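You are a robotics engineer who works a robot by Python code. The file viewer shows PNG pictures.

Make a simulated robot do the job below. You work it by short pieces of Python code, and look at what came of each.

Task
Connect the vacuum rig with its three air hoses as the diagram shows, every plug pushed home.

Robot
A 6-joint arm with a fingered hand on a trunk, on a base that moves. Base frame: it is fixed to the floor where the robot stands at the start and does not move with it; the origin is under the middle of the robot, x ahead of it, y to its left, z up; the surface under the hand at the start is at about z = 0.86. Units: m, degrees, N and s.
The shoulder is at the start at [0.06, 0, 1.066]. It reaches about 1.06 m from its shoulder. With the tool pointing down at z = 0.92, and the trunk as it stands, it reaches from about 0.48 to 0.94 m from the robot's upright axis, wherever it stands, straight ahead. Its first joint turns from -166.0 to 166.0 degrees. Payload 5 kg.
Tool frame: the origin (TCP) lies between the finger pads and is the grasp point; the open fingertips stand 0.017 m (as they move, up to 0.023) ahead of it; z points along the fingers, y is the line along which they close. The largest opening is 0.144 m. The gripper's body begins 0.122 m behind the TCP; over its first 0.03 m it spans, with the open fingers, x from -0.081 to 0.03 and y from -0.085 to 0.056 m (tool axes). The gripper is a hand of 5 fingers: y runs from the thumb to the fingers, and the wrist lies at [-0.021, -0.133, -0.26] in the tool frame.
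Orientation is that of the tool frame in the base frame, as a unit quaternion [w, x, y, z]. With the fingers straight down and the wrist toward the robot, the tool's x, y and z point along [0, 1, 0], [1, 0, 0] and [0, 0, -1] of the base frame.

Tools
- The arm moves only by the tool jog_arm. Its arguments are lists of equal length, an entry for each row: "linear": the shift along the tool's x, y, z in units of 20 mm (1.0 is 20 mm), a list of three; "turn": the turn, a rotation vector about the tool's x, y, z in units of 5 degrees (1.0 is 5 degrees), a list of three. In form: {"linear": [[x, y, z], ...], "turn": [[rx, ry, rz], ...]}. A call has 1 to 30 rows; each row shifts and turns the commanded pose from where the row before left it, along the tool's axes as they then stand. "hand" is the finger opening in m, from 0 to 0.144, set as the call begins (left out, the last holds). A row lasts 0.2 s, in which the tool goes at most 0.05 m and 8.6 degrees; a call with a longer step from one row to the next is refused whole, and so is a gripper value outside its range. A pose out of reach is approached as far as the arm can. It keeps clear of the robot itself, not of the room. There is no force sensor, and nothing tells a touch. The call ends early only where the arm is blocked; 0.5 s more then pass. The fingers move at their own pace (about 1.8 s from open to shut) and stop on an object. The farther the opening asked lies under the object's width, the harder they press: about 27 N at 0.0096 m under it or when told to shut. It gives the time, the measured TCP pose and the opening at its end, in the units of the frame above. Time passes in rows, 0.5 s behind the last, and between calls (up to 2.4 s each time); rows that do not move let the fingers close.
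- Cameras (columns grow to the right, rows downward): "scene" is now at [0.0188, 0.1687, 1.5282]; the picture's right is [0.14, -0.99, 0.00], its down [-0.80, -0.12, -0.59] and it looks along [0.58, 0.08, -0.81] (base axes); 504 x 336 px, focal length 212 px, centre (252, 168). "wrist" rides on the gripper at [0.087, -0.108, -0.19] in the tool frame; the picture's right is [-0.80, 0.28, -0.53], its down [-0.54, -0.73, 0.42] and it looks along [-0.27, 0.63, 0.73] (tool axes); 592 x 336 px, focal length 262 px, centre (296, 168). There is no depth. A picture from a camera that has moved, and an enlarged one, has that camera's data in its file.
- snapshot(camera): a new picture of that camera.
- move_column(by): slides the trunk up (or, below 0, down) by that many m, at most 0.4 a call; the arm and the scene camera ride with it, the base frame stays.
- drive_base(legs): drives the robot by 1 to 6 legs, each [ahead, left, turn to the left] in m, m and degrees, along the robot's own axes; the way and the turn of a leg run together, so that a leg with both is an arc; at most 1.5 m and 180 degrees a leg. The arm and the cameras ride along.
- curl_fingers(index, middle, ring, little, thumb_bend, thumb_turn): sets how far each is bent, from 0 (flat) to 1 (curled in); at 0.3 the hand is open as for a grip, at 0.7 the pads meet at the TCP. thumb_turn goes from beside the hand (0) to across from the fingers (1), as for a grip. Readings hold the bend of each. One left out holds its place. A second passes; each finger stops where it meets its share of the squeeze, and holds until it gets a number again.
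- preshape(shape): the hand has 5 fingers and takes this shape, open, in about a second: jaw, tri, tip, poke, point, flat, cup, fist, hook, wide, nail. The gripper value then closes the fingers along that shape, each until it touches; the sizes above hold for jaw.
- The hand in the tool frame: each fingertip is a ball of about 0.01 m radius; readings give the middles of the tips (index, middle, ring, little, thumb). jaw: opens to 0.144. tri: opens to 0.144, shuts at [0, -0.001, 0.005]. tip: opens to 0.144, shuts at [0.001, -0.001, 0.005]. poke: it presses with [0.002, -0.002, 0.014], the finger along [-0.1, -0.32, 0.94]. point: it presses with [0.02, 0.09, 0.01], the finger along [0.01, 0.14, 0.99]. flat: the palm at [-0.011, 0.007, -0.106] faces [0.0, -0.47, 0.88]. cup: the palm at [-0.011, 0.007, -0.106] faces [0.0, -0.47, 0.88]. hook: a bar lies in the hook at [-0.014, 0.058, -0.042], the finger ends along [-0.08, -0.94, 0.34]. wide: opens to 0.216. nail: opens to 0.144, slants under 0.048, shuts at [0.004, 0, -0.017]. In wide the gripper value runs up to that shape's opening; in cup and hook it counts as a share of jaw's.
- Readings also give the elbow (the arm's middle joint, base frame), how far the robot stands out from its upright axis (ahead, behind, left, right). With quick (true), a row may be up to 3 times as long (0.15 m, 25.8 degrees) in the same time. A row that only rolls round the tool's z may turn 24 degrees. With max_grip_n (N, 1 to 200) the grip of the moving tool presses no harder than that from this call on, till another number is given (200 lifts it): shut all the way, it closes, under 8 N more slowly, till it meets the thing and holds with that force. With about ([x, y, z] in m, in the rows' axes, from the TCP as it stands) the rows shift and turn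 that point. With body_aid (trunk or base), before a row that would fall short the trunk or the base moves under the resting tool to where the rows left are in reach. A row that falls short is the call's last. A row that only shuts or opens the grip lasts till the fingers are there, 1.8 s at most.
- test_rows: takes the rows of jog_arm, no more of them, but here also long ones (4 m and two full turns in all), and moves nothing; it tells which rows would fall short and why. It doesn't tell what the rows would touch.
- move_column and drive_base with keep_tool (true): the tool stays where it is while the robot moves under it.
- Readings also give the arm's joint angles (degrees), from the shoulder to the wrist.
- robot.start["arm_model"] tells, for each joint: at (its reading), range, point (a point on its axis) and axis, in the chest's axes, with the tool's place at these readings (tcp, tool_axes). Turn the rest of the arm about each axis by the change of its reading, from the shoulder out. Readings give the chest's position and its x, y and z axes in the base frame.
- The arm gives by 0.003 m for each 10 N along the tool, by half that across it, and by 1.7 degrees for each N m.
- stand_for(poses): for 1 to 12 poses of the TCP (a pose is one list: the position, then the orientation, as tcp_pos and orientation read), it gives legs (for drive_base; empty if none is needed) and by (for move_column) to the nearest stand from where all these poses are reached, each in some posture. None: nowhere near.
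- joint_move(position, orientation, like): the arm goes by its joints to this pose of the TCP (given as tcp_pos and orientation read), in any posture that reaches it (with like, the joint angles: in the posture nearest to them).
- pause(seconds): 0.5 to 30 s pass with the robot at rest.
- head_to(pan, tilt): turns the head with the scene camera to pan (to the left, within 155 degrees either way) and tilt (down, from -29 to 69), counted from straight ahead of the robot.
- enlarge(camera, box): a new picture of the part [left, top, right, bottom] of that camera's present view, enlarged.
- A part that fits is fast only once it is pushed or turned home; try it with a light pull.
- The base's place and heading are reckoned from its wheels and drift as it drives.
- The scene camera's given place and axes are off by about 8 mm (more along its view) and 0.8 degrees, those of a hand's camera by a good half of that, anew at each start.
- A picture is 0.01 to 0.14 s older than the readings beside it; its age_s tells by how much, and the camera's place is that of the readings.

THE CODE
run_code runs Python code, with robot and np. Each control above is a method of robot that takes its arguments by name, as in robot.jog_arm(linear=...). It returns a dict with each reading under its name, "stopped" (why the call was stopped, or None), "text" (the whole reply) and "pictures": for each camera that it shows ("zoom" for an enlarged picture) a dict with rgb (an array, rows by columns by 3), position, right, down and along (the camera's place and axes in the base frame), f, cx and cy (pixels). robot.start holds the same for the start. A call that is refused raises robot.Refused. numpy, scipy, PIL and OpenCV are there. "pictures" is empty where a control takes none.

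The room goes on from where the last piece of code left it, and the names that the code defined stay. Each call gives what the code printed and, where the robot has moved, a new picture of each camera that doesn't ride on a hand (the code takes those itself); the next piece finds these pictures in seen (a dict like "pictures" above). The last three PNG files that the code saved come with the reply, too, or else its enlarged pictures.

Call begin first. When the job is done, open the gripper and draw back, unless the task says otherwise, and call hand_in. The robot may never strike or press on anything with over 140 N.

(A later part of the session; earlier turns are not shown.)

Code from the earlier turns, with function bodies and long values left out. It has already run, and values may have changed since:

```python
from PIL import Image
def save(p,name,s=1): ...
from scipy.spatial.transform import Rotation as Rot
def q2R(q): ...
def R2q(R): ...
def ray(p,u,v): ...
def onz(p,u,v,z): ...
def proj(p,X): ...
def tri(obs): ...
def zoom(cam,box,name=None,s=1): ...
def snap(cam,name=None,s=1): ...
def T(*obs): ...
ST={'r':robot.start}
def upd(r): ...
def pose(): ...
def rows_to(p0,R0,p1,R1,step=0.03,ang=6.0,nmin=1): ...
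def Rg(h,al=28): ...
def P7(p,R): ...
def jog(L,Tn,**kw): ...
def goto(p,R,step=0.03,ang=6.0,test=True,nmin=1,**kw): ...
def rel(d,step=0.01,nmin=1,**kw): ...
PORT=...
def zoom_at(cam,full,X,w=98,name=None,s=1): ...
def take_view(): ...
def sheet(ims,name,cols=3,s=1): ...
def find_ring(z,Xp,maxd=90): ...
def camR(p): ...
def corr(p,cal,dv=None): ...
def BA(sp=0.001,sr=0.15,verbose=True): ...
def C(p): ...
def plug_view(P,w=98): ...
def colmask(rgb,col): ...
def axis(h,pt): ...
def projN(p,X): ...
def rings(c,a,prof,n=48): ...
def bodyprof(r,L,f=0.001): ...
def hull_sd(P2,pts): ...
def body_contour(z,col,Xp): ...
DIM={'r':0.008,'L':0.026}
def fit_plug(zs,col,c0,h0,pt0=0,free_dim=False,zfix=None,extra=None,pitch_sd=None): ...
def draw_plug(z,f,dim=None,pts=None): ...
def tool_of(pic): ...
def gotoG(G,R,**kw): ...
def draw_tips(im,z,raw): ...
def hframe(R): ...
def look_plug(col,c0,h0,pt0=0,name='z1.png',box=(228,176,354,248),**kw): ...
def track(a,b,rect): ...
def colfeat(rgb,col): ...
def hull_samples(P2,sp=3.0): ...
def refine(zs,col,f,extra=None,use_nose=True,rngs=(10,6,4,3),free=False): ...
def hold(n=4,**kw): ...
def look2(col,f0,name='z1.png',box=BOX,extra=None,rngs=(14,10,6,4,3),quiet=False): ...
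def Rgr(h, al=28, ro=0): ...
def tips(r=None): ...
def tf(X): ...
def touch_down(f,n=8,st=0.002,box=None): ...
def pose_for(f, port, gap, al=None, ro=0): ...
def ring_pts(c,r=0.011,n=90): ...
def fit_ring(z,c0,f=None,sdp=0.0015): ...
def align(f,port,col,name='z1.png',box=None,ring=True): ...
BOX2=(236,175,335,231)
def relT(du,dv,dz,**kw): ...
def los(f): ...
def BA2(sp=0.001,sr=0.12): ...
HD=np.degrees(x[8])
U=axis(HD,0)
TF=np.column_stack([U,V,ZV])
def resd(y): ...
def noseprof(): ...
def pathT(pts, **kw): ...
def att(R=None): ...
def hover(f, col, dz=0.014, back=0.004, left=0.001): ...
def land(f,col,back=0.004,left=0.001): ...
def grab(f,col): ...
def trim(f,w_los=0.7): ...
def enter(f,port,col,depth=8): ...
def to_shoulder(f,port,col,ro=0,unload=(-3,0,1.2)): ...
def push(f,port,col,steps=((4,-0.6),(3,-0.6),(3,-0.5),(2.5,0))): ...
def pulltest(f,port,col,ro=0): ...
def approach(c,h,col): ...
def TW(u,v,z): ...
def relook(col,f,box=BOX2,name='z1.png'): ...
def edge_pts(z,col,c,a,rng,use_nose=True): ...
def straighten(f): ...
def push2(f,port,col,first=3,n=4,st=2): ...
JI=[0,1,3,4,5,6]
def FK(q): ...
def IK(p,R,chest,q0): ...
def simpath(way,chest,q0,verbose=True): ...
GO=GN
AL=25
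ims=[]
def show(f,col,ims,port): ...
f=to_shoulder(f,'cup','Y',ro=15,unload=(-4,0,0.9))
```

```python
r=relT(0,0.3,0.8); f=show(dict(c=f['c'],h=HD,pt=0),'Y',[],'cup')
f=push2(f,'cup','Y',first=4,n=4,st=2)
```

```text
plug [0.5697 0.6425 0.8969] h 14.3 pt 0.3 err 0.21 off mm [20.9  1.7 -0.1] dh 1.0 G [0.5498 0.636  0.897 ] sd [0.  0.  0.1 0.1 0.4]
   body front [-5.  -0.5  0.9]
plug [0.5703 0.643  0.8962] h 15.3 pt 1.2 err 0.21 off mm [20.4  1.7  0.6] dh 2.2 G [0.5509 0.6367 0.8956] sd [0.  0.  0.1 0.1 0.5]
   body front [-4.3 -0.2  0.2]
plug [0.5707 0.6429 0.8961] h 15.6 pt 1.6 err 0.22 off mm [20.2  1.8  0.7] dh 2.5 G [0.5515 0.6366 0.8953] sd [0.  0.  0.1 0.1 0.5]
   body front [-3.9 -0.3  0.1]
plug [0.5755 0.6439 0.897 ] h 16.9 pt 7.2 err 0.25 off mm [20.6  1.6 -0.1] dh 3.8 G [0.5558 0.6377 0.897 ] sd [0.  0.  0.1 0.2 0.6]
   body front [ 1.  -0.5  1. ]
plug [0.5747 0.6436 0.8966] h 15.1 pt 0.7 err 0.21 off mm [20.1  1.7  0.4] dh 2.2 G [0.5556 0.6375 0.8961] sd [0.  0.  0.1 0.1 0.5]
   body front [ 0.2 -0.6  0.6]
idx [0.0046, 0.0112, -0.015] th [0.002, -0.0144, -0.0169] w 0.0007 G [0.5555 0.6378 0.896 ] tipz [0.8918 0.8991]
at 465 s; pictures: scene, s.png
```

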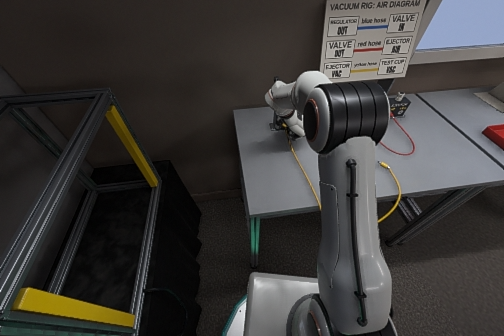

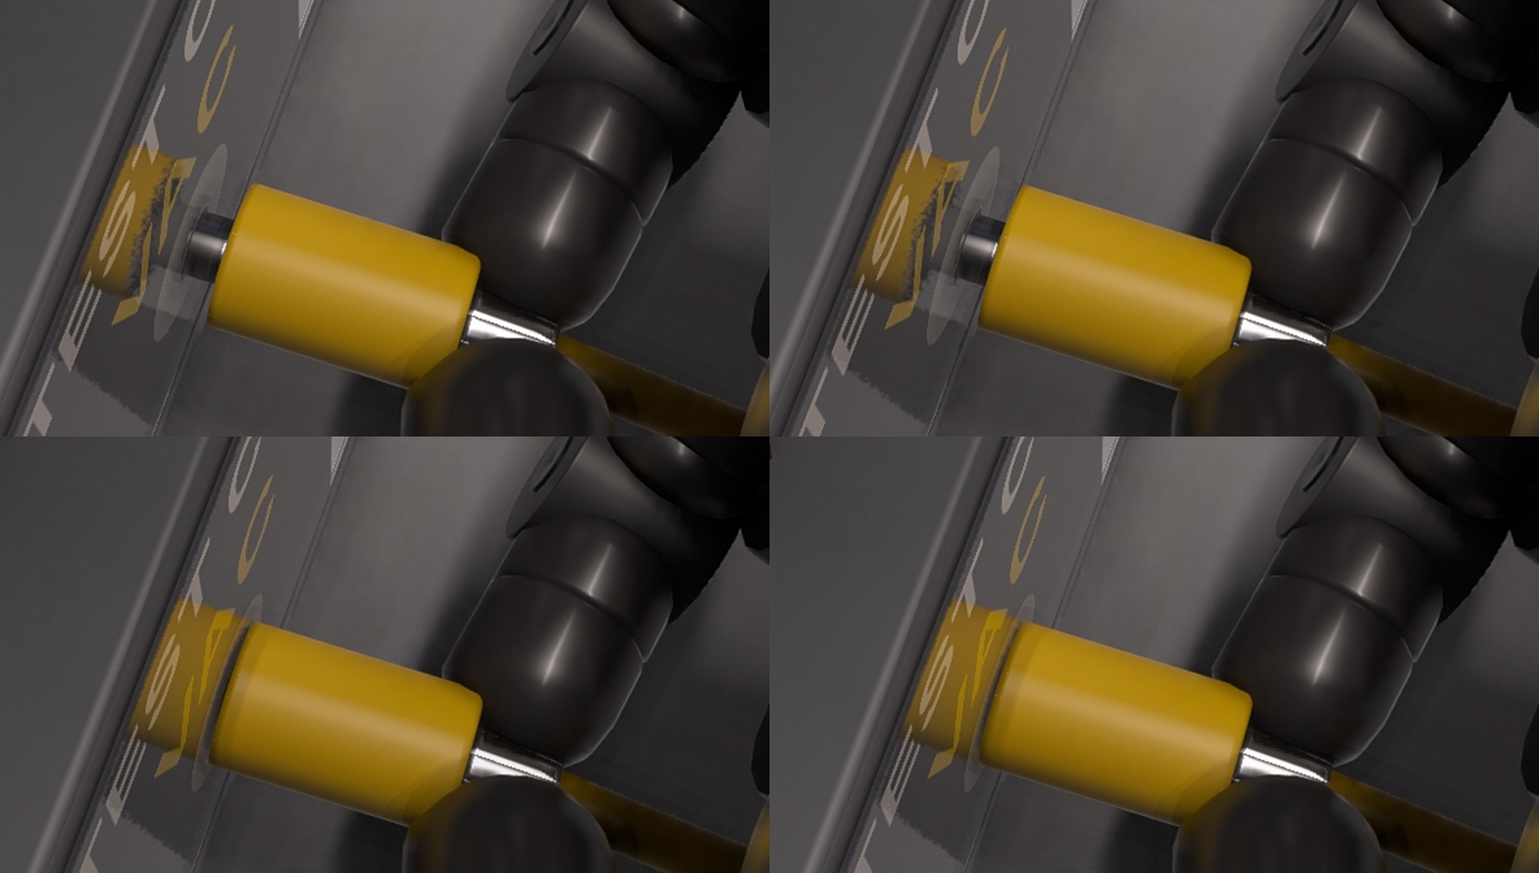

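```python
ims=[]
relT(2,0,0,step=0.0015)
relT(-7.5,0,0.5,step=0.002)
hold(5,hand=0.028)
f=show(dict(c=f['c'],h=HD,pt=0),'Y',ims,'cup')
print(f)
import inspect
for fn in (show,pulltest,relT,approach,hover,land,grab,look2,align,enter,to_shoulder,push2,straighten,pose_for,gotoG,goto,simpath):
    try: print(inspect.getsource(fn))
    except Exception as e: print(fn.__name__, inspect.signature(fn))
```

```text
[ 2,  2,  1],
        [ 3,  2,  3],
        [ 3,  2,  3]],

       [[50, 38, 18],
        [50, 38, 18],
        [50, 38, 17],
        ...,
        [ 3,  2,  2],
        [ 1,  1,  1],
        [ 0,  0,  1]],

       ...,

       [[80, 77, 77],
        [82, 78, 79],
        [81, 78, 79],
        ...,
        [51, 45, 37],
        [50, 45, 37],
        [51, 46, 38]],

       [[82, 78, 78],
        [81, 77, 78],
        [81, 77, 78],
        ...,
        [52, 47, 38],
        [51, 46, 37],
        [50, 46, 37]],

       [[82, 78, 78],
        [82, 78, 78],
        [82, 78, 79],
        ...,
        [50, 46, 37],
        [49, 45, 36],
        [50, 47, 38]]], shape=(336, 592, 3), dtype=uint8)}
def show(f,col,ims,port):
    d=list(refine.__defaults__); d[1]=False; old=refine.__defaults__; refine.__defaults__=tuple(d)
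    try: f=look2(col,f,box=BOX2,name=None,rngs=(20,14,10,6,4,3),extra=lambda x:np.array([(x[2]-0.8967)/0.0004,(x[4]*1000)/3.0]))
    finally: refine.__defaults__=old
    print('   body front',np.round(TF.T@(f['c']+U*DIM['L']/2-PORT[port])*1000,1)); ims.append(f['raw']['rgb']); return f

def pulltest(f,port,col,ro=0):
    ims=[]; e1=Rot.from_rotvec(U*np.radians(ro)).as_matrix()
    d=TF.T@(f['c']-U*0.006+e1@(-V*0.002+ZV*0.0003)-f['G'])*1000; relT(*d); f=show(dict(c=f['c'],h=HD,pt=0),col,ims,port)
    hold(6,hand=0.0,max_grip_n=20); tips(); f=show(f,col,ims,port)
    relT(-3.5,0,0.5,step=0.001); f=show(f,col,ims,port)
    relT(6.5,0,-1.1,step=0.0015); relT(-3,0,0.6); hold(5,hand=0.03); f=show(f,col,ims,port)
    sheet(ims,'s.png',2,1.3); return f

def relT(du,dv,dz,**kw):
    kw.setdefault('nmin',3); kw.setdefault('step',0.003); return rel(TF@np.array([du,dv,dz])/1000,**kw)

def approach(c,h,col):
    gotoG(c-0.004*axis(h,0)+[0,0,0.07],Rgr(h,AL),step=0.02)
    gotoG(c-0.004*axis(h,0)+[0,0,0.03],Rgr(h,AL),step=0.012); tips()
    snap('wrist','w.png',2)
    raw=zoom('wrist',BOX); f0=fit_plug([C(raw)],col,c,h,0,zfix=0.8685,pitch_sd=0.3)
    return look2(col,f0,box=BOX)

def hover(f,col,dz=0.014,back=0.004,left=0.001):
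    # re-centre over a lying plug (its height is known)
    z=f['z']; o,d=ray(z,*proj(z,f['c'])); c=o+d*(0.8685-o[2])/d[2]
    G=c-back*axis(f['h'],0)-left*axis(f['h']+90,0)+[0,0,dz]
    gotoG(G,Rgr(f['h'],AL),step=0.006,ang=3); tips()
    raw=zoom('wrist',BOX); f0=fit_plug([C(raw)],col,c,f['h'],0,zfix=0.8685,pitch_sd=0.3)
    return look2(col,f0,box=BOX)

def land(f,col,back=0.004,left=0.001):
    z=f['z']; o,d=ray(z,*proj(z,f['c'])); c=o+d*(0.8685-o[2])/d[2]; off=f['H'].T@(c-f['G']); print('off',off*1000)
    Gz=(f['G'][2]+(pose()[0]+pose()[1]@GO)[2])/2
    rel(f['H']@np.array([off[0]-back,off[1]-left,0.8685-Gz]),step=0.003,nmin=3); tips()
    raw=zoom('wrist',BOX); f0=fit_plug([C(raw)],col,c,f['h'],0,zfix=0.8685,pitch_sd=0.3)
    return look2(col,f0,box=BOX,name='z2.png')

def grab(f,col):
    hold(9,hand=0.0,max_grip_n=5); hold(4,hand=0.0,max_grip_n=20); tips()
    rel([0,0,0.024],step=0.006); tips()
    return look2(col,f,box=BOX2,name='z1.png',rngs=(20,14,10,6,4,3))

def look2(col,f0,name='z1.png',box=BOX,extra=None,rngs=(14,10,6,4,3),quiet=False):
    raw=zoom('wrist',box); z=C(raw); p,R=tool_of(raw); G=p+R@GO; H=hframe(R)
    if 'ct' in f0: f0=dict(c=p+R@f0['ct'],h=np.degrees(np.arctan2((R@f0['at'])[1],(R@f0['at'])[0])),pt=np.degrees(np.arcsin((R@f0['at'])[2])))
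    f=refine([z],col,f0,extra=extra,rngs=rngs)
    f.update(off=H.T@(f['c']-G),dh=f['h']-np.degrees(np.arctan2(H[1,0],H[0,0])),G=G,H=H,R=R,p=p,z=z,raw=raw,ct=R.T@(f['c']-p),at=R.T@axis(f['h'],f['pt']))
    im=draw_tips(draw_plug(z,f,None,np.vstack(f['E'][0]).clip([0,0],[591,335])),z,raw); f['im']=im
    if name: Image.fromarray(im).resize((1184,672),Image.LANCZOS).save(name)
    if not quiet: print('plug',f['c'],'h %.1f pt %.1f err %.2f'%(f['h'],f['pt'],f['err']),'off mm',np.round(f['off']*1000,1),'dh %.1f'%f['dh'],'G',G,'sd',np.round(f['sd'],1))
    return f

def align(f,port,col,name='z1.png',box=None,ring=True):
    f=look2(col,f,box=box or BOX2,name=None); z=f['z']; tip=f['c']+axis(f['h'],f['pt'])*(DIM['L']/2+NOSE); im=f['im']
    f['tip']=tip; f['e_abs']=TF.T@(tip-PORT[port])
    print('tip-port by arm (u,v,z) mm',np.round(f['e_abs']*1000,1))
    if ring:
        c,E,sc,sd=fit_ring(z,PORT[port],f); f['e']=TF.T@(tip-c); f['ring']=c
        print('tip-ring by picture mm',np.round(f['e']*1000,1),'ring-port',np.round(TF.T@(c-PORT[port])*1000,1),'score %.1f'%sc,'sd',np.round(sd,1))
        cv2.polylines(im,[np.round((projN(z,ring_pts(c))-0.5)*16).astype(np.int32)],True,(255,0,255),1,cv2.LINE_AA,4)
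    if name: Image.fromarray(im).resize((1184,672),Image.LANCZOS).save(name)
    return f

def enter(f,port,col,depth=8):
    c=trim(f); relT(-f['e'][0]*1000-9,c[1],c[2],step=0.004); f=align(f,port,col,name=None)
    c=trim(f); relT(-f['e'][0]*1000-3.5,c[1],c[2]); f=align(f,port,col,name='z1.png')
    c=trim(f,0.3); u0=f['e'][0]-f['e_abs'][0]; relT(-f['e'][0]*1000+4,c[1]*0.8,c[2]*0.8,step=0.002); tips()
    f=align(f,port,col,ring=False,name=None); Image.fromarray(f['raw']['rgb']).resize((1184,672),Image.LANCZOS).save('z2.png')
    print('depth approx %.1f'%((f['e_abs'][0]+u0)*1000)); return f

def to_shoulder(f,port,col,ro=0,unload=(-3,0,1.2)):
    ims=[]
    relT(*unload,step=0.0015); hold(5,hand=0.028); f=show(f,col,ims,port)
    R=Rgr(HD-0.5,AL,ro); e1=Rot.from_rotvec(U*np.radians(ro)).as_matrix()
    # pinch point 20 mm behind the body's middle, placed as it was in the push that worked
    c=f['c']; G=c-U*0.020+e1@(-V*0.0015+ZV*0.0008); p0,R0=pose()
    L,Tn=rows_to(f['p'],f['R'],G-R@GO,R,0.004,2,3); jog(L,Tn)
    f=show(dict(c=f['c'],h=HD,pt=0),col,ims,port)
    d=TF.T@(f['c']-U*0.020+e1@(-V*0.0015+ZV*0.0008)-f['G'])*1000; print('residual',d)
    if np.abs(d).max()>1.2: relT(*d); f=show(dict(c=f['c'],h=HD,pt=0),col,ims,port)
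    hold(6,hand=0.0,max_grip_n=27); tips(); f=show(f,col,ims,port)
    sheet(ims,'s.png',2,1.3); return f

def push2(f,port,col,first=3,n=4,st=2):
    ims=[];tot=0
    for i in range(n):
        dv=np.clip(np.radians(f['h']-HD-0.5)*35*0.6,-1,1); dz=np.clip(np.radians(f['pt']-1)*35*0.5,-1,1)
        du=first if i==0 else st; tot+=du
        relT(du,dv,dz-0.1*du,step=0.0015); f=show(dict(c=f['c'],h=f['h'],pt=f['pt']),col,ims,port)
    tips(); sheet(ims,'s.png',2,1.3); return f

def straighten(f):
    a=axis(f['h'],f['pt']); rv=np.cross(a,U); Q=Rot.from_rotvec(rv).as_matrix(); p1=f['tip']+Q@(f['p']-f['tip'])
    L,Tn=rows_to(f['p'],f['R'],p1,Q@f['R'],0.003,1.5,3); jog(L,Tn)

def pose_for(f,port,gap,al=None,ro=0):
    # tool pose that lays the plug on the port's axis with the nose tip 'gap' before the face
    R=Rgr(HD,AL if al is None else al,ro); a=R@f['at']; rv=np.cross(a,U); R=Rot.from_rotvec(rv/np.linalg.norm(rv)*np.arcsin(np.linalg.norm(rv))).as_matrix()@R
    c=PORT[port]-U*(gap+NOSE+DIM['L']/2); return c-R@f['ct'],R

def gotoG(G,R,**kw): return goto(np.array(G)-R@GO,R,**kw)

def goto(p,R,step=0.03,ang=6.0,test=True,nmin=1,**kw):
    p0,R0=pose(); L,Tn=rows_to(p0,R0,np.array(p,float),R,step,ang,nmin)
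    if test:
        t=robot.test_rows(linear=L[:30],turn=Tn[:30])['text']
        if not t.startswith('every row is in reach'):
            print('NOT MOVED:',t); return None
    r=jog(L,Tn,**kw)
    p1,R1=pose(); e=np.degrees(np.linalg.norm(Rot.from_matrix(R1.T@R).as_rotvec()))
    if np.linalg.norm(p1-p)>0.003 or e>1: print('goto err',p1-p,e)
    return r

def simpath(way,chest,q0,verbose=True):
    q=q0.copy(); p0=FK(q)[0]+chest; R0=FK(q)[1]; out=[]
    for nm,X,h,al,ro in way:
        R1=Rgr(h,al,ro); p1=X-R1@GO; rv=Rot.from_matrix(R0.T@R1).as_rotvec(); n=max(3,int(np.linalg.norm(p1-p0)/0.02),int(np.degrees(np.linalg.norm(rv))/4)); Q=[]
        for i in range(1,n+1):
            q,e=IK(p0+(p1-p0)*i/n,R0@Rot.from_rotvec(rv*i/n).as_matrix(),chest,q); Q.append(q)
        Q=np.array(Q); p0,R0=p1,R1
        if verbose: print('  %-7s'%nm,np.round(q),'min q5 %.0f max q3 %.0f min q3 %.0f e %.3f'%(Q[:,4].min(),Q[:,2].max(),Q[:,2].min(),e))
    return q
at 469 s; pictures: scene, 847_zoom.png
```

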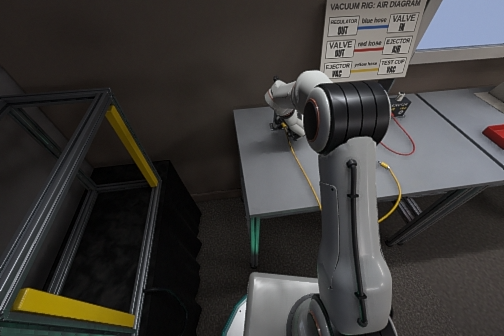

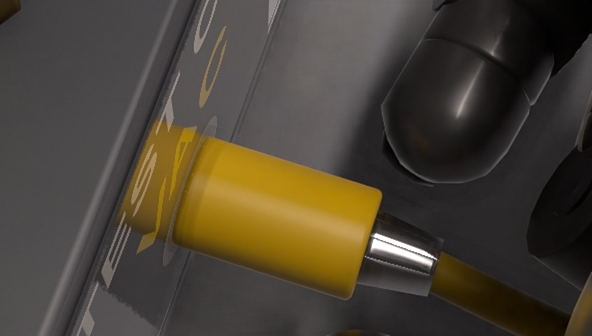

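```python
print(f['c'],f['h'],f['pt'],f['G'])
f=pulltest(f,'cup','Y',ro=15)
```

```text
[0.5757 0.645  0.8975] 14.577204596678982 -1.5669060226126794 [0.5571 0.6407 0.899 ]
plug [0.5766 0.6442 0.8977] h 14.9 pt -0.6 err 0.24 off mm [6.6 1.9 0.3] dh 1.4 G [0.5706 0.6408 0.8974] sd [0.  0.  0.1 0.1 0.5]
   body front [ 2.1 -0.5  1.7]
idx [0.0049, 0.0124, -0.0167] th [0.0027, -0.017, -0.0183] w 0.0084 G [0.5684 0.6414 0.898 ] tipz [0.8952 0.9032]
plug [0.5757 0.6439 0.8968] h 16.6 pt 4.4 err 0.25 off mm [5.8 1.4 0.5] dh 3.1 G [0.5705 0.6412 0.8963] sd [0.  0.  0.2 0.1 0.4]
   body front [ 1.2 -0.5  0.8]
plug [0.5776 0.6443 0.8971] h 16.8 pt 4.9 err 0.42 off mm [ 8.6  1.3 -0.9] dh 3.3 G [0.5696 0.641  0.898 ] sd [0.  0.  0.2 0.2 0.5]
   body front [ 3.1 -0.7  1.1]
plug [0.5787 0.6456 0.8971] h 15.5 pt -1.9 err 0.25 off mm [10.3  2.1 -0.1] dh 2.1 G [0.5692 0.6412 0.8973] sd [0.  0.  0.1 0.2 0.8]
   body front [4.5 0.4 1.1]
at 477 s; pictures: scene, s.png
```

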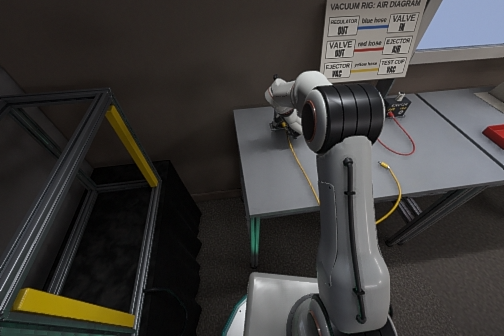

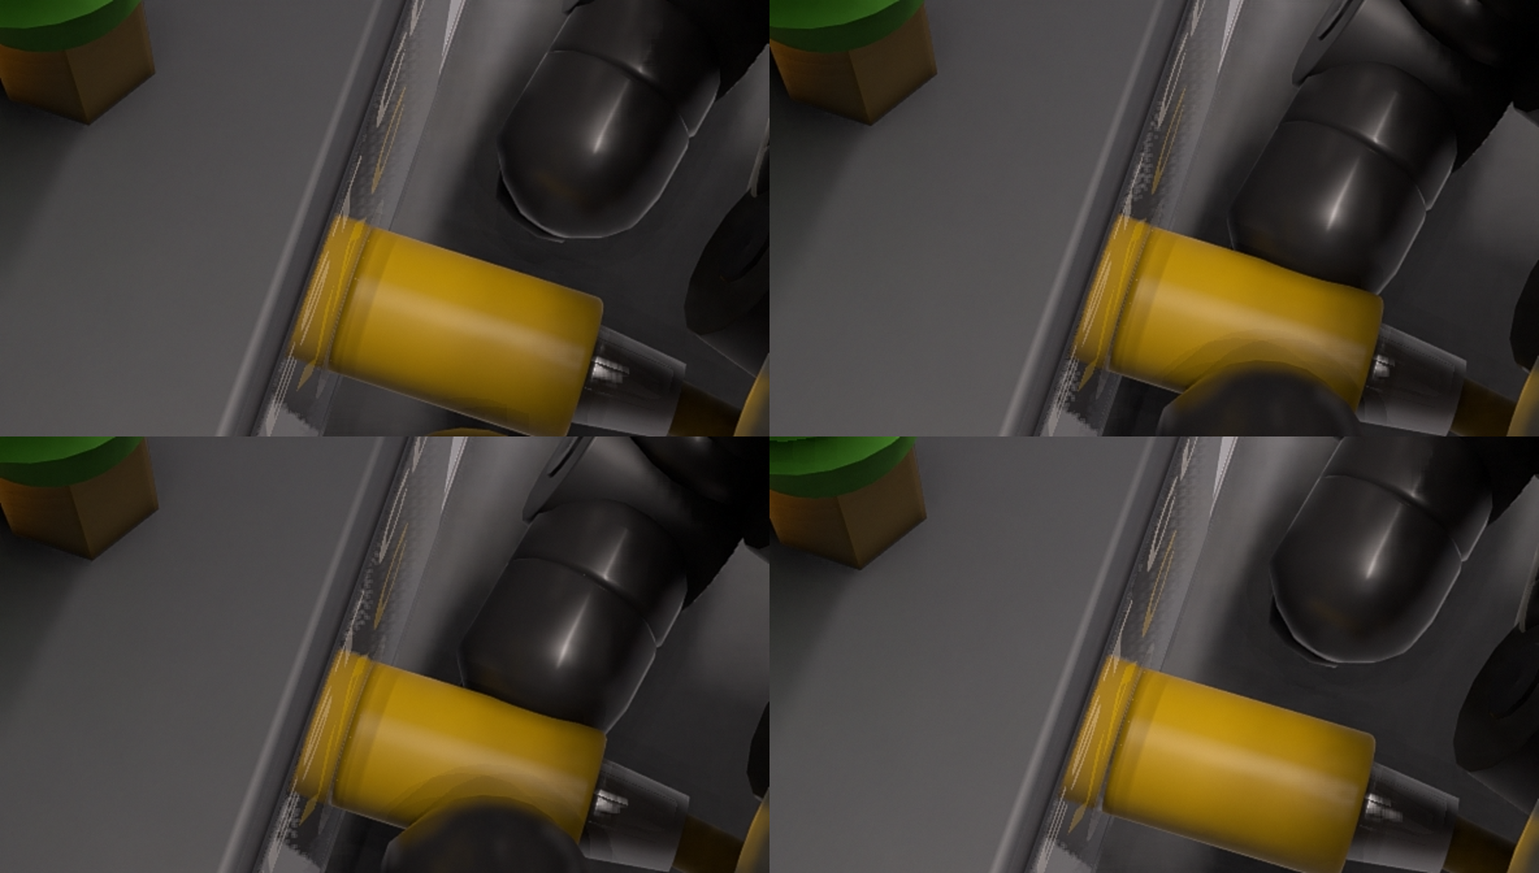

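```python
relT(-15,-3,8,step=0.006); 
raw=zoom('wrist',BOX2); Image.fromarray(raw['rgb']).resize((1184,672),Image.LANCZOS).save('z1.png')
relT(-35,-20,80,step=0.02)
snap('wrist','w.png',2); snap('scene','sc.png',3)
print(pose(), ST['r']['joint angles'])
```

```text
(array([0.5286, 0.6103, 0.9689]), array([[ 0.9072,  0.2237,  0.3563],
       [ 0.1042, -0.94  ,  0.3249],
       [ 0.4076, -0.2577, -0.876 ]])) [-9.5, 25.7, 0.0, 90.2, -45.6, 53.3, 102.4]
at 480 s; pictures: scene, z1.png, w.png, sc.png
```

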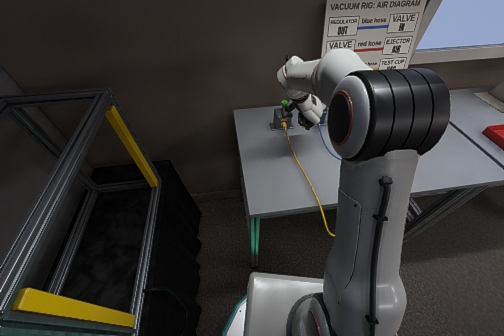

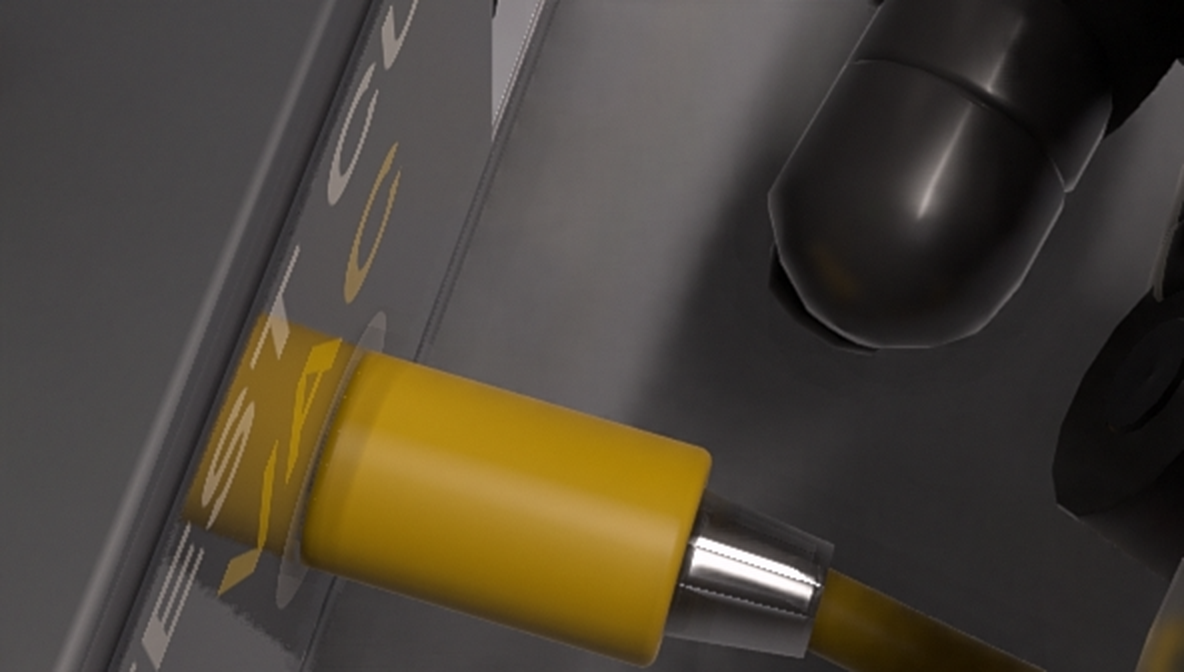

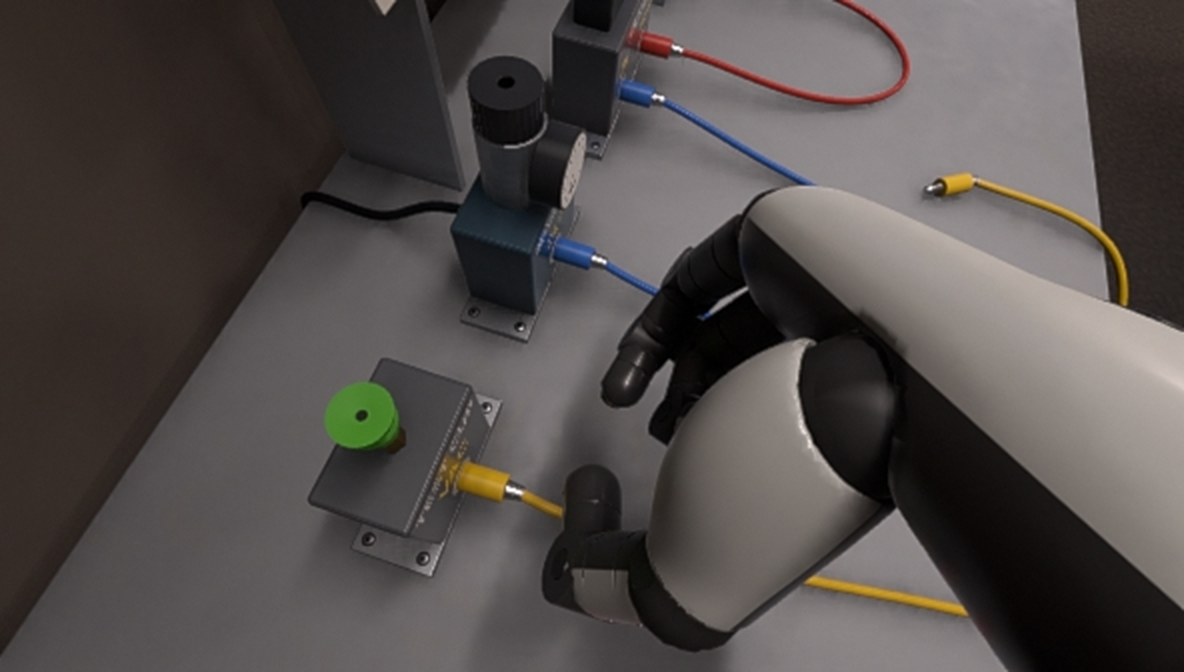

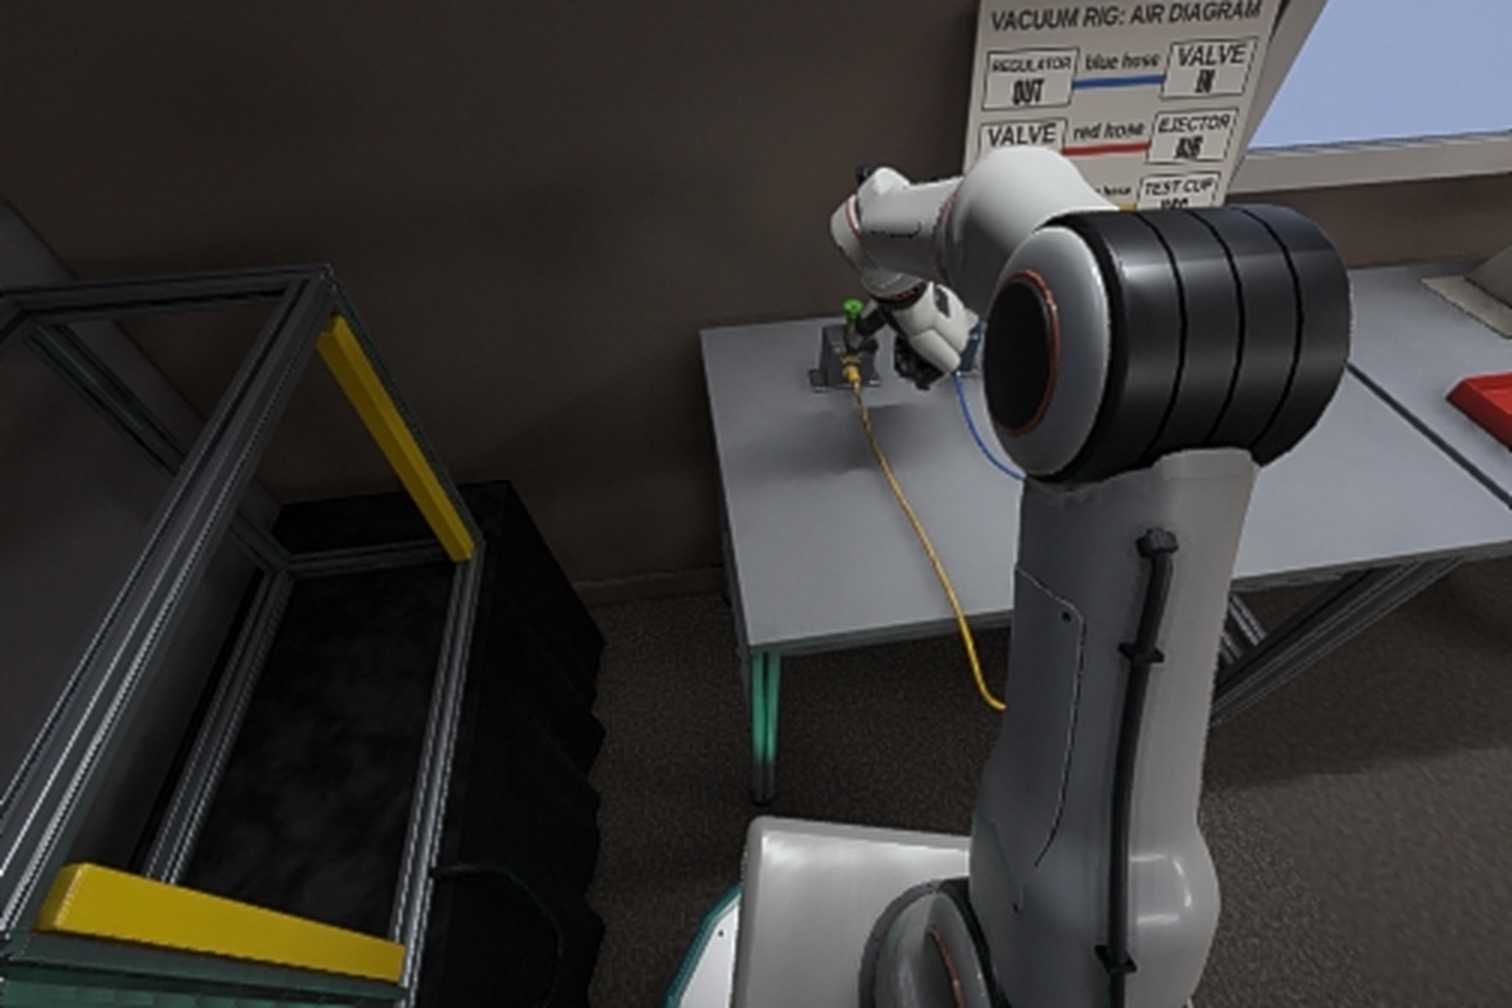

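```python
full=C(snap('wrist')); c0=onz(full,957/2,184/2,0.8685); z=C(zoom_at('wrist',full,c0))
n0=onz(full,928/2,191/2,0.8685); h0=np.degrees(np.arctan2(*(n0-c0)[[1,0]])); print(c0,tf(c0),h0)
g=refine([z],'Y',fit_plug([z],'Y',c0,h0,0,zfix=0.8685,pitch_sd=0.3)); o,d=ray(z,*proj(z,g['c'])); cY=o+d*(0.8685-o[2])/d[2]; hY=g['h']
print(cY,tf(cY),hY,g['err'])
qn=np.array(ST['r']['joint angles'])[JI]; chest=np.array(ST['r']['chest position']); print(chest, ST['r'].keys())
print(ST['r']['text'])
for dx,dy in ((0.056,-0.243),(0.08,-0.243),(0.056,-0.30)):
    print(dx,dy); ch=chest+[dx,dy,0]
    q=simpath([('back',TW(-0.20,0.10,0.98),HD,AL,15)],chest,qn)
    simpath([('overY1',cY+[0,0,0.07],hY,AL,0),('Y1',cY,hY,AL,0),('lift',cY+[0,0,0.06],hY,AL,0),('mid',TW(-0.20,-0.35,0.95),30,AL,10),('vac',PORT['vac']-U*0.05,HD,AL,20),('in',PORT['vac']-U*0.015,HD,AL,20)],ch,q)
```

```text
[0.3948 0.2356 0.8685] [-0.2853 -0.1925  0.8685] 49.52323021676338
[0.3978 0.2392 0.8685] [-0.2815 -0.1898  0.8685] 46.963742241506765 0.22852331516299662
[-0.24    0.5484  1.0656] dict_keys(['stopped', 'text', 't', 'tcp_pos', 'orientation', 'gripper_width', 'shape', 'bend', 'fingertips', 'joint angles', 'elbow', "joints allow a turn about the tool's z of", 'trunk travel left (down, up)', 'robot x, y, heading', 'stands out', 'chest position', 'chest axes', 'head pan, tilt', 'pictures'])
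t: 479.8
tcp_pos: [0.5286, 0.6103, 0.9689]
orientation: [-0.151, 0.965, 0.085, 0.198]
gripper_width: 0.0316
shape: nail
bend: [0.71, 0.93, 0.95, 0.96, 0.48, 1.0]
fingertips: [[0.0029, 0.0263, -0.0161], [-0.0124, -0.005, -0.0669], [-0.0352, -0.0104, -0.079], [-0.0523, -0.0118, -0.088], [0.0029, -0.0269, -0.0177]]
joint angles: [-9.5, 25.7, 0.0, 90.2, -45.6, 53.3, 102.4]
elbow: [0.0032, 0.5808, 1.3671]
joints allow a turn about the tool's z of: [150.0, -40.0]
trunk travel left (down, up): [-0.475, 0.115]
robot x, y, heading: [-0.2371, 0.5492, 0.5]
stands out: [0.789, 0.319, 0.319, 0.319]
chest position: [-0.24, 0.5484, 1.0656]
chest axes: [[1.0, 0.007, -0.0013], [-0.007, 1.0, -0.0006], [0.0013, 0.0006, 1.0]]
head pan, tilt: [5.1, 50.0]
0.056 -0.243
  back    [ -4.   7. 116. -45.  42. 105.] min q5 42 max q3 116 min q3 95 e 0.000
  overY1  [ 11.  -1. 137. -98.   2. 137.] min q5 2 max q3 137 min q3 119 e 0.000
  Y1      [  11.   10.  139. -174.   14.  207.] min q5 5 max q3 139 min q3 138 e 0.000
  lift    [  11.    1.  138. -136.    3.  174.] min q5 3 max q3 139 min q3 138 e 0.000
  mid     [ 20.  20. 105. -12.  23.  49.] min q5 2 max q3 134 min q3 105 e 0.000
  vac     [ 18.  54.  57. -21.  50.  61.] min q5 25 max q3 100 min q3 57 e 0.000
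  in      [ 17.  61.  43. -23.  57.  60.] min q5 52 max q3 53 min q3 43 e 0.000
0.08 -0.243
  back    [ -4.   7. 116. -45.  42. 105.] min q5 42 max q3 116 min q3 95 e 0.000
  overY1  [  12.   -4.  141. -112.    2.  150.] min q5 2 max q3 141 min q3 119 e 0.000
  Y1      [  12.    7.  143. -178.   15.  209.] min q5 6 max q3 143 min q3 142 e 0.000
  lift    [  12.   -3.  142. -150.    3.  187.] min q5 3 max q3 143 min q3 142 e 0.000
  mid     [ 21.  17. 109. -10.  21.  48.] min q5 1 max q3 138 min q3 109 e 0.000
  vac     [ 19.  49.  65. -20.  46.  62.] min q5 23 max q3 105 min q3 65 e 0.000
  in      [ 17.  55.  54. -22.  51.  62.] min q5 47 max q3 62 min q3 54 e 0.000
0.056 -0.3
  back    [ -4.   7. 116. -45.  42. 105.] min q5 42 max q3 116 min q3 95 e 0.000
  overY1  [  1.  -2. 138. -91.  10. 132.] min q5 10 max q3 138 min q3 119 e 0.000
  Y1      [   1.    9.  140. -148.   17.  187.] min q5 11 max q3 140 min q3 139 e 0.000
  lift    [   1.   -0.  139. -102.   10.  144.] min q5 10 max q3 140 min q3 139 e 0.000
  mid     [ 14.  18. 108. -23.  23.  64.] min q5 9 max q3 135 min q3 108 e 0.000
  vac     [ 14.  50.  63. -23.  48.  69.] min q5 25 max q3 104 min q3 63 e 0.000
  in      [ 12.  57.  50. -25.  54.  67.] min q5 50 max q3 59 min q3 50 e 0.000
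at 480 s; pictures: 867_zoom.png
```

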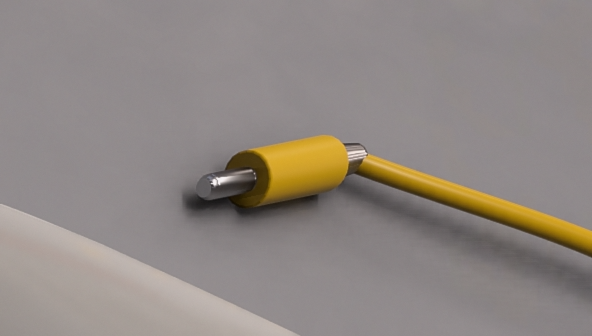

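```python
def simmin(way,chest,q0):
    q=q0.copy(); p0=FK(q)[0]+chest; R0=FK(q)[1]; Q=[];E=[]
    for nm,X,h,al,ro in way:
        R1=Rgr(h,al,ro); p1=X-R1@GO; rv=Rot.from_matrix(R0.T@R1).as_rotvec(); n=max(3,int(np.linalg.norm(p1-p0)/0.03),int(np.degrees(np.linalg.norm(rv))/6))
        for i in range(1,n+1):
            q,e=IK(p0+(p1-p0)*i/n,R0@Rot.from_rotvec(rv*i/n).as_matrix(),chest,q); Q.append(q);E.append(e)
        p0,R0=p1,R1
    Q=np.array(Q); return Q[:,4].min(),Q[:,2].max(),Q[:,2].min(),max(E),np.abs(Q[:,3]).max(),Q[:,5].max()
q=simpath([('back',TW(-0.20,0.10,0.98),HD,AL,15)],chest,qn)
way=[('overY1',cY+[0,0,0.07],hY,AL,0),('Y1',cY,hY,AL,0),('lift',cY+[0,0,0.06],hY,AL,0),('mid',TW(-0.20,-0.35,0.94),30,AL,15),('vac',PORT['vac']-U*0.05,HD,AL,20),('in',PORT['vac']-U*0.015,HD,AL,20)]
for bx,by in ((-0.18,0.2),(-0.18,0.12),(-0.15,0.12),(-0.15,0.05),(-0.2,0.05),(-0.12,0.0),(-0.16,-0.02)):
  for dz in (0,0.08,-0.08):
    ch=chest+[bx+0.237,by-0.549,dz]
    print(bx,by,dz,'u',np.round(tf(np.array([bx,by,0]))[:2],3),np.round(simmin(way,ch,q),3))
print(tf(np.array([-0.09,0.308,0])))
```

```text
back    [ -4.   7. 116. -45.  42. 105.] min q5 42 max q3 116 min q3 95 e 0.000
-0.18 0.2 0 u [-0.851 -0.087] [ 13.895 139.706  54.565   0.    131.256 175.267]
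-0.18 0.2 0.08 u [-0.851 -0.087] [  8.76  139.744  56.063   0.    155.935 195.719]
-0.18 0.2 -0.08 u [-0.851 -0.087] [ 16.662 137.647  49.071   0.     81.58  125.721]
-0.18 0.12 0 u [-0.871 -0.165] [ 21.951 136.586  57.514   0.    112.055 162.909]
-0.18 0.12 0.08 u [-0.871 -0.165] [ 15.858 136.622  58.937   0.    136.575 186.413]
-0.18 0.12 -0.08 u [-0.871 -0.165] [ 26.918 134.606  52.347   0.     80.964 129.183]
-0.15 0.12 0 u [-0.842 -0.172] [ 21.869 141.344  67.924   0.    113.327 165.135]
-0.15 0.12 0.08 u [-0.842 -0.172] [ 14.763 141.382  69.158   0.    138.214 188.9  ]
-0.15 0.12 -0.08 u [-0.842 -0.172] [ 28.184 139.242  63.554   0.     81.611 130.543]
-0.15 0.05 0 u [-0.859 -0.24 ] [ 28.468 136.029  67.622   0.    101.403 158.351]
-0.15 0.05 0.08 u [-0.859 -0.24 ] [ 20.872 136.065  68.86    0.    122.327 180.776]
-0.15 0.05 -0.08 u [-0.859 -0.24 ] [ 36.495 134.062  63.234   0.     79.91  132.201]
-0.2 0.05 0 u [-0.907 -0.228] [ 28.988 128.469  48.678   0.     99.43  154.003]
-0.2 0.05 0.08 u [-0.907 -0.228] [ 22.203 128.502  50.364   0.    119.917 175.8  ]
-0.2 0.05 -0.08 u [-0.907 -0.228] [ 34.042 126.643  42.311   0.     78.366 128.836]
-0.12 0.0 0 u [-0.842 -0.296] [ 32.832 135.103  75.016   0.     94.982 156.494]
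-0.12 0.0 0.08 u [-0.842 -0.296] [ 24.246 135.139  76.166   0.    112.613 177.36 ]
-0.12 0.0 -0.08 u [-0.842 -0.296] [ 41.642 133.157  70.985   0.     78.695 134.171]
-0.16 -0.02 0 u [-0.886 -0.305] [ 34.941 127.493  61.573   0.     92.248 152.047]
-0.16 -0.02 0.08 u [-0.886 -0.305] [ 27.133 128.382  62.911   0.    108.327 171.329]
-0.16 -0.02 -0.08 u [-0.886 -0.305] [ 41.991 125.682  56.772   0.     77.474 131.673]
[-0.7379 -0.0042  0.    ]
at 480 s; pictures: none, as the robot has not moved
```

```python
gotoG(TW(-0.20,0.10,0.99),Rgr(HD,AL,15),step=0.025)
r=robot.head_to(pan=-100,tilt=60); Image.fromarray(r['pictures']['scene']['rgb']).resize((1008,672),Image.LANCZOS).save('a.png') if r['pictures'] else snap('scene','a.png',2)
r=robot.head_to(pan=-150,tilt=60); snap('scene','b.png',2)
r=robot.head_to(pan=0,tilt=50)
```

```text
at 488 s; pictures: scene, a.png, b.png
```

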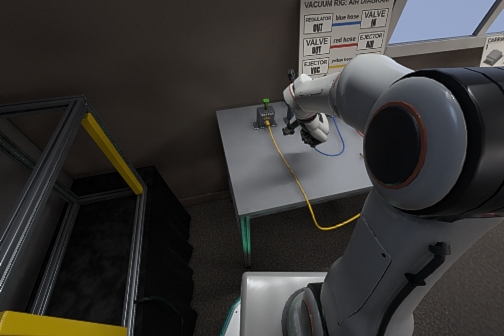

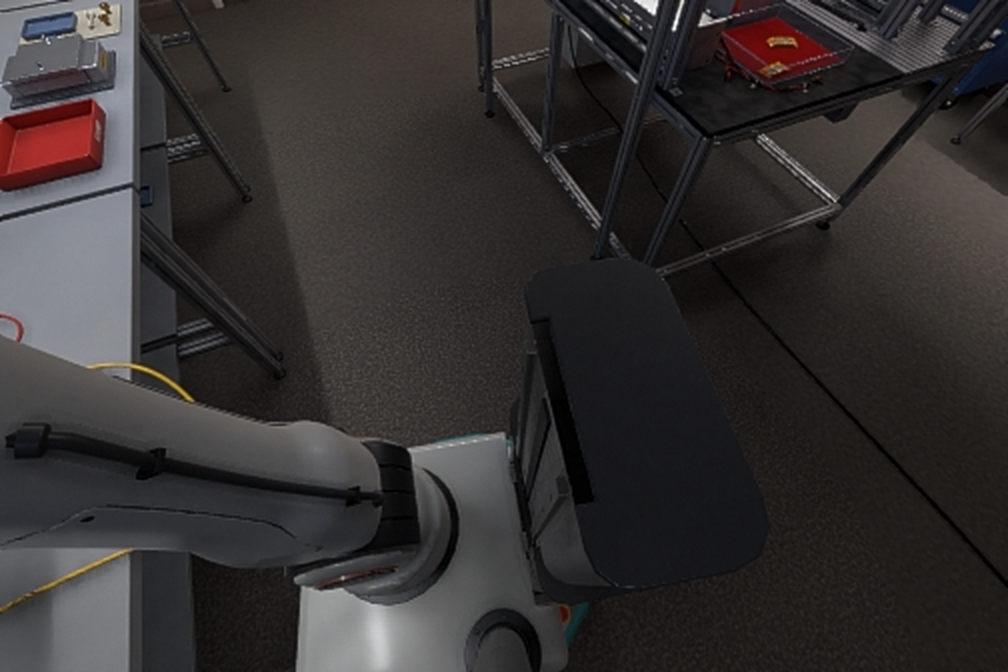

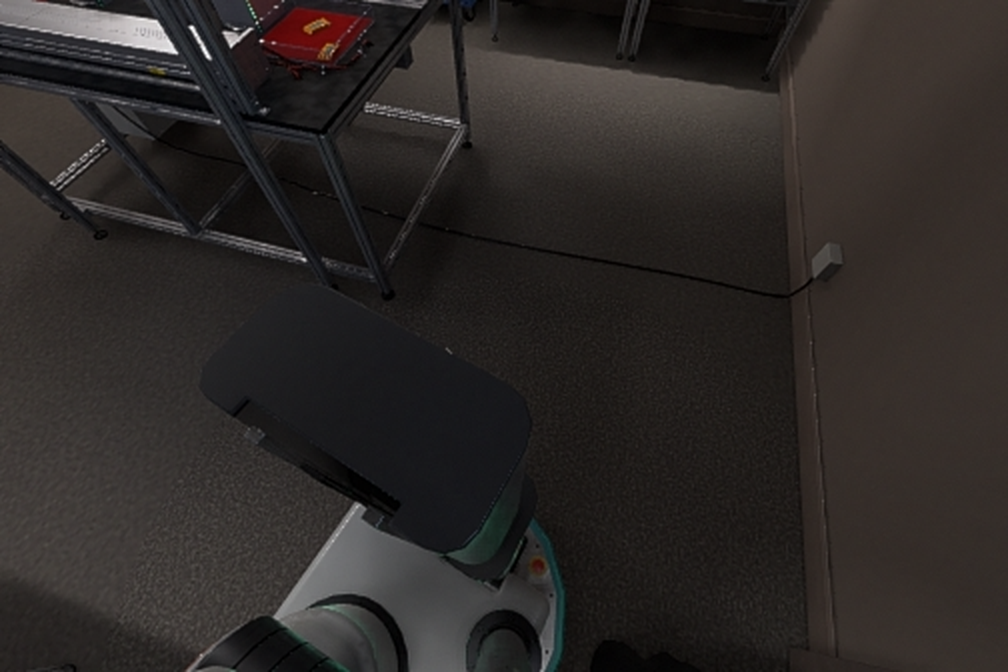

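```python
robot.head_to(pan=-150,tilt=60); s=C(snap('scene','b.png',2))
for u,v in ((330,288),(387,297),(100,235),(467,145)):
    print(onz(s,u/2,v/2,0.0))
print('top corner',onz(s,325/2,135/2,0.78),onz(s,325/2,135/2,0.86))
robot.head_to(pan=0,tilt=50)
```

```text
[-0.9336 -0.5719  0.    ]
[-1.0238 -0.3238  0.    ]
[-0.608 -1.741  0.   ]
[-2.0673 -0.5884  0.    ]
top corner [-1.0311 -0.3088  0.78  ] [-0.9593 -0.2037  0.86  ]
at 494 s; pictures: scene, b.png
```

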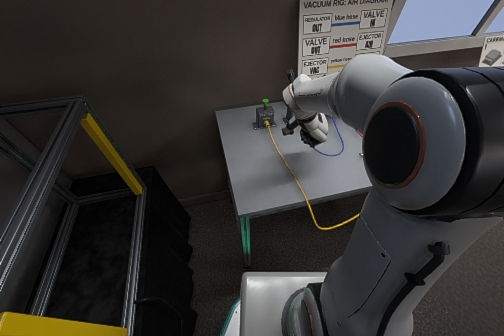

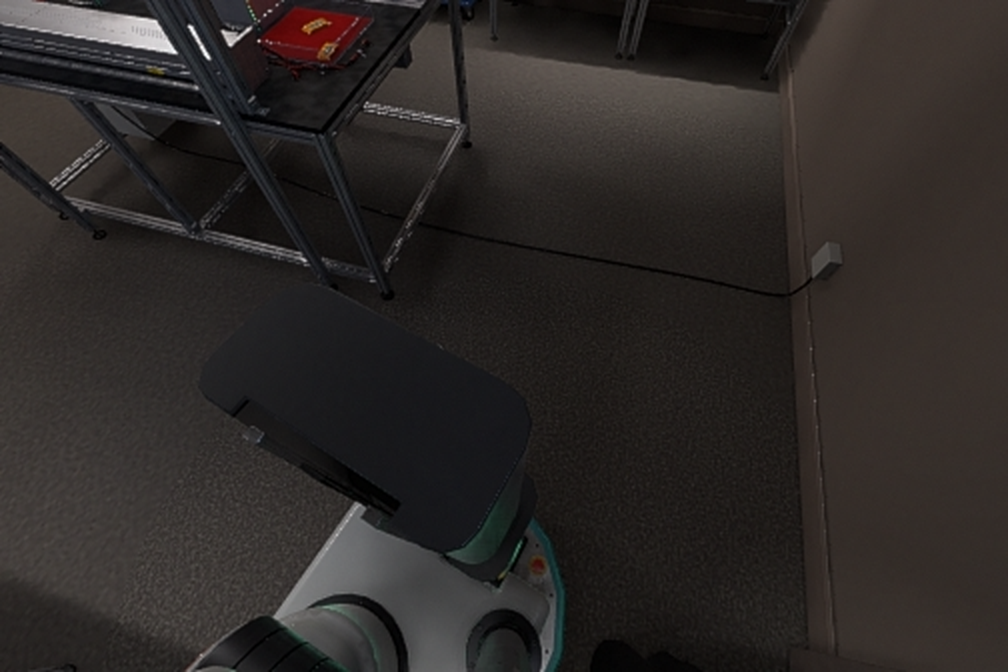

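```python
r=robot.drive_base(legs=[[0.102,-0.55,0]]); print(r['text']); ST['r']=r
hold(2)
full=C(snap('wrist','w.png',2)); snap('scene','sc.png',2)
```

```text
t: 496.9
tcp_pos: [0.5119, -0.0275, 0.9728]
orientation: [-0.154, 0.964, 0.093, 0.197]
gripper_width: 0.0316
shape: nail
bend: [0.71, 0.93, 0.95, 0.96, 0.48, 1.0]
fingertips: [[0.0029, 0.0263, -0.0161], [-0.0124, -0.005, -0.0669], [-0.0352, -0.0104, -0.079], [-0.0523, -0.0118, -0.088], [0.0029, -0.0269, -0.0177]]
joint angles: [-3.5, 6.8, 0.0, 115.4, -43.7, 43.0, 102.4]
elbow: [0.0001, -0.0197, 1.4129]
trunk travel left (down, up): [-0.475, 0.115]
robot x, y, heading: [-0.1409, -0.0204, 0.3]
stands out: [0.671, 0.319, 0.319, 0.319]
chest position: [-0.1385, -0.0233, 1.0651]
chest axes: [[1.0, 0.0059, -0.0008], [-0.0059, 1.0, -0.0006], [0.0008, 0.0006, 1.0]]
head pan, tilt: [-0.1, 50.0]
at 497 s; pictures: scene, w.png, sc.png
```

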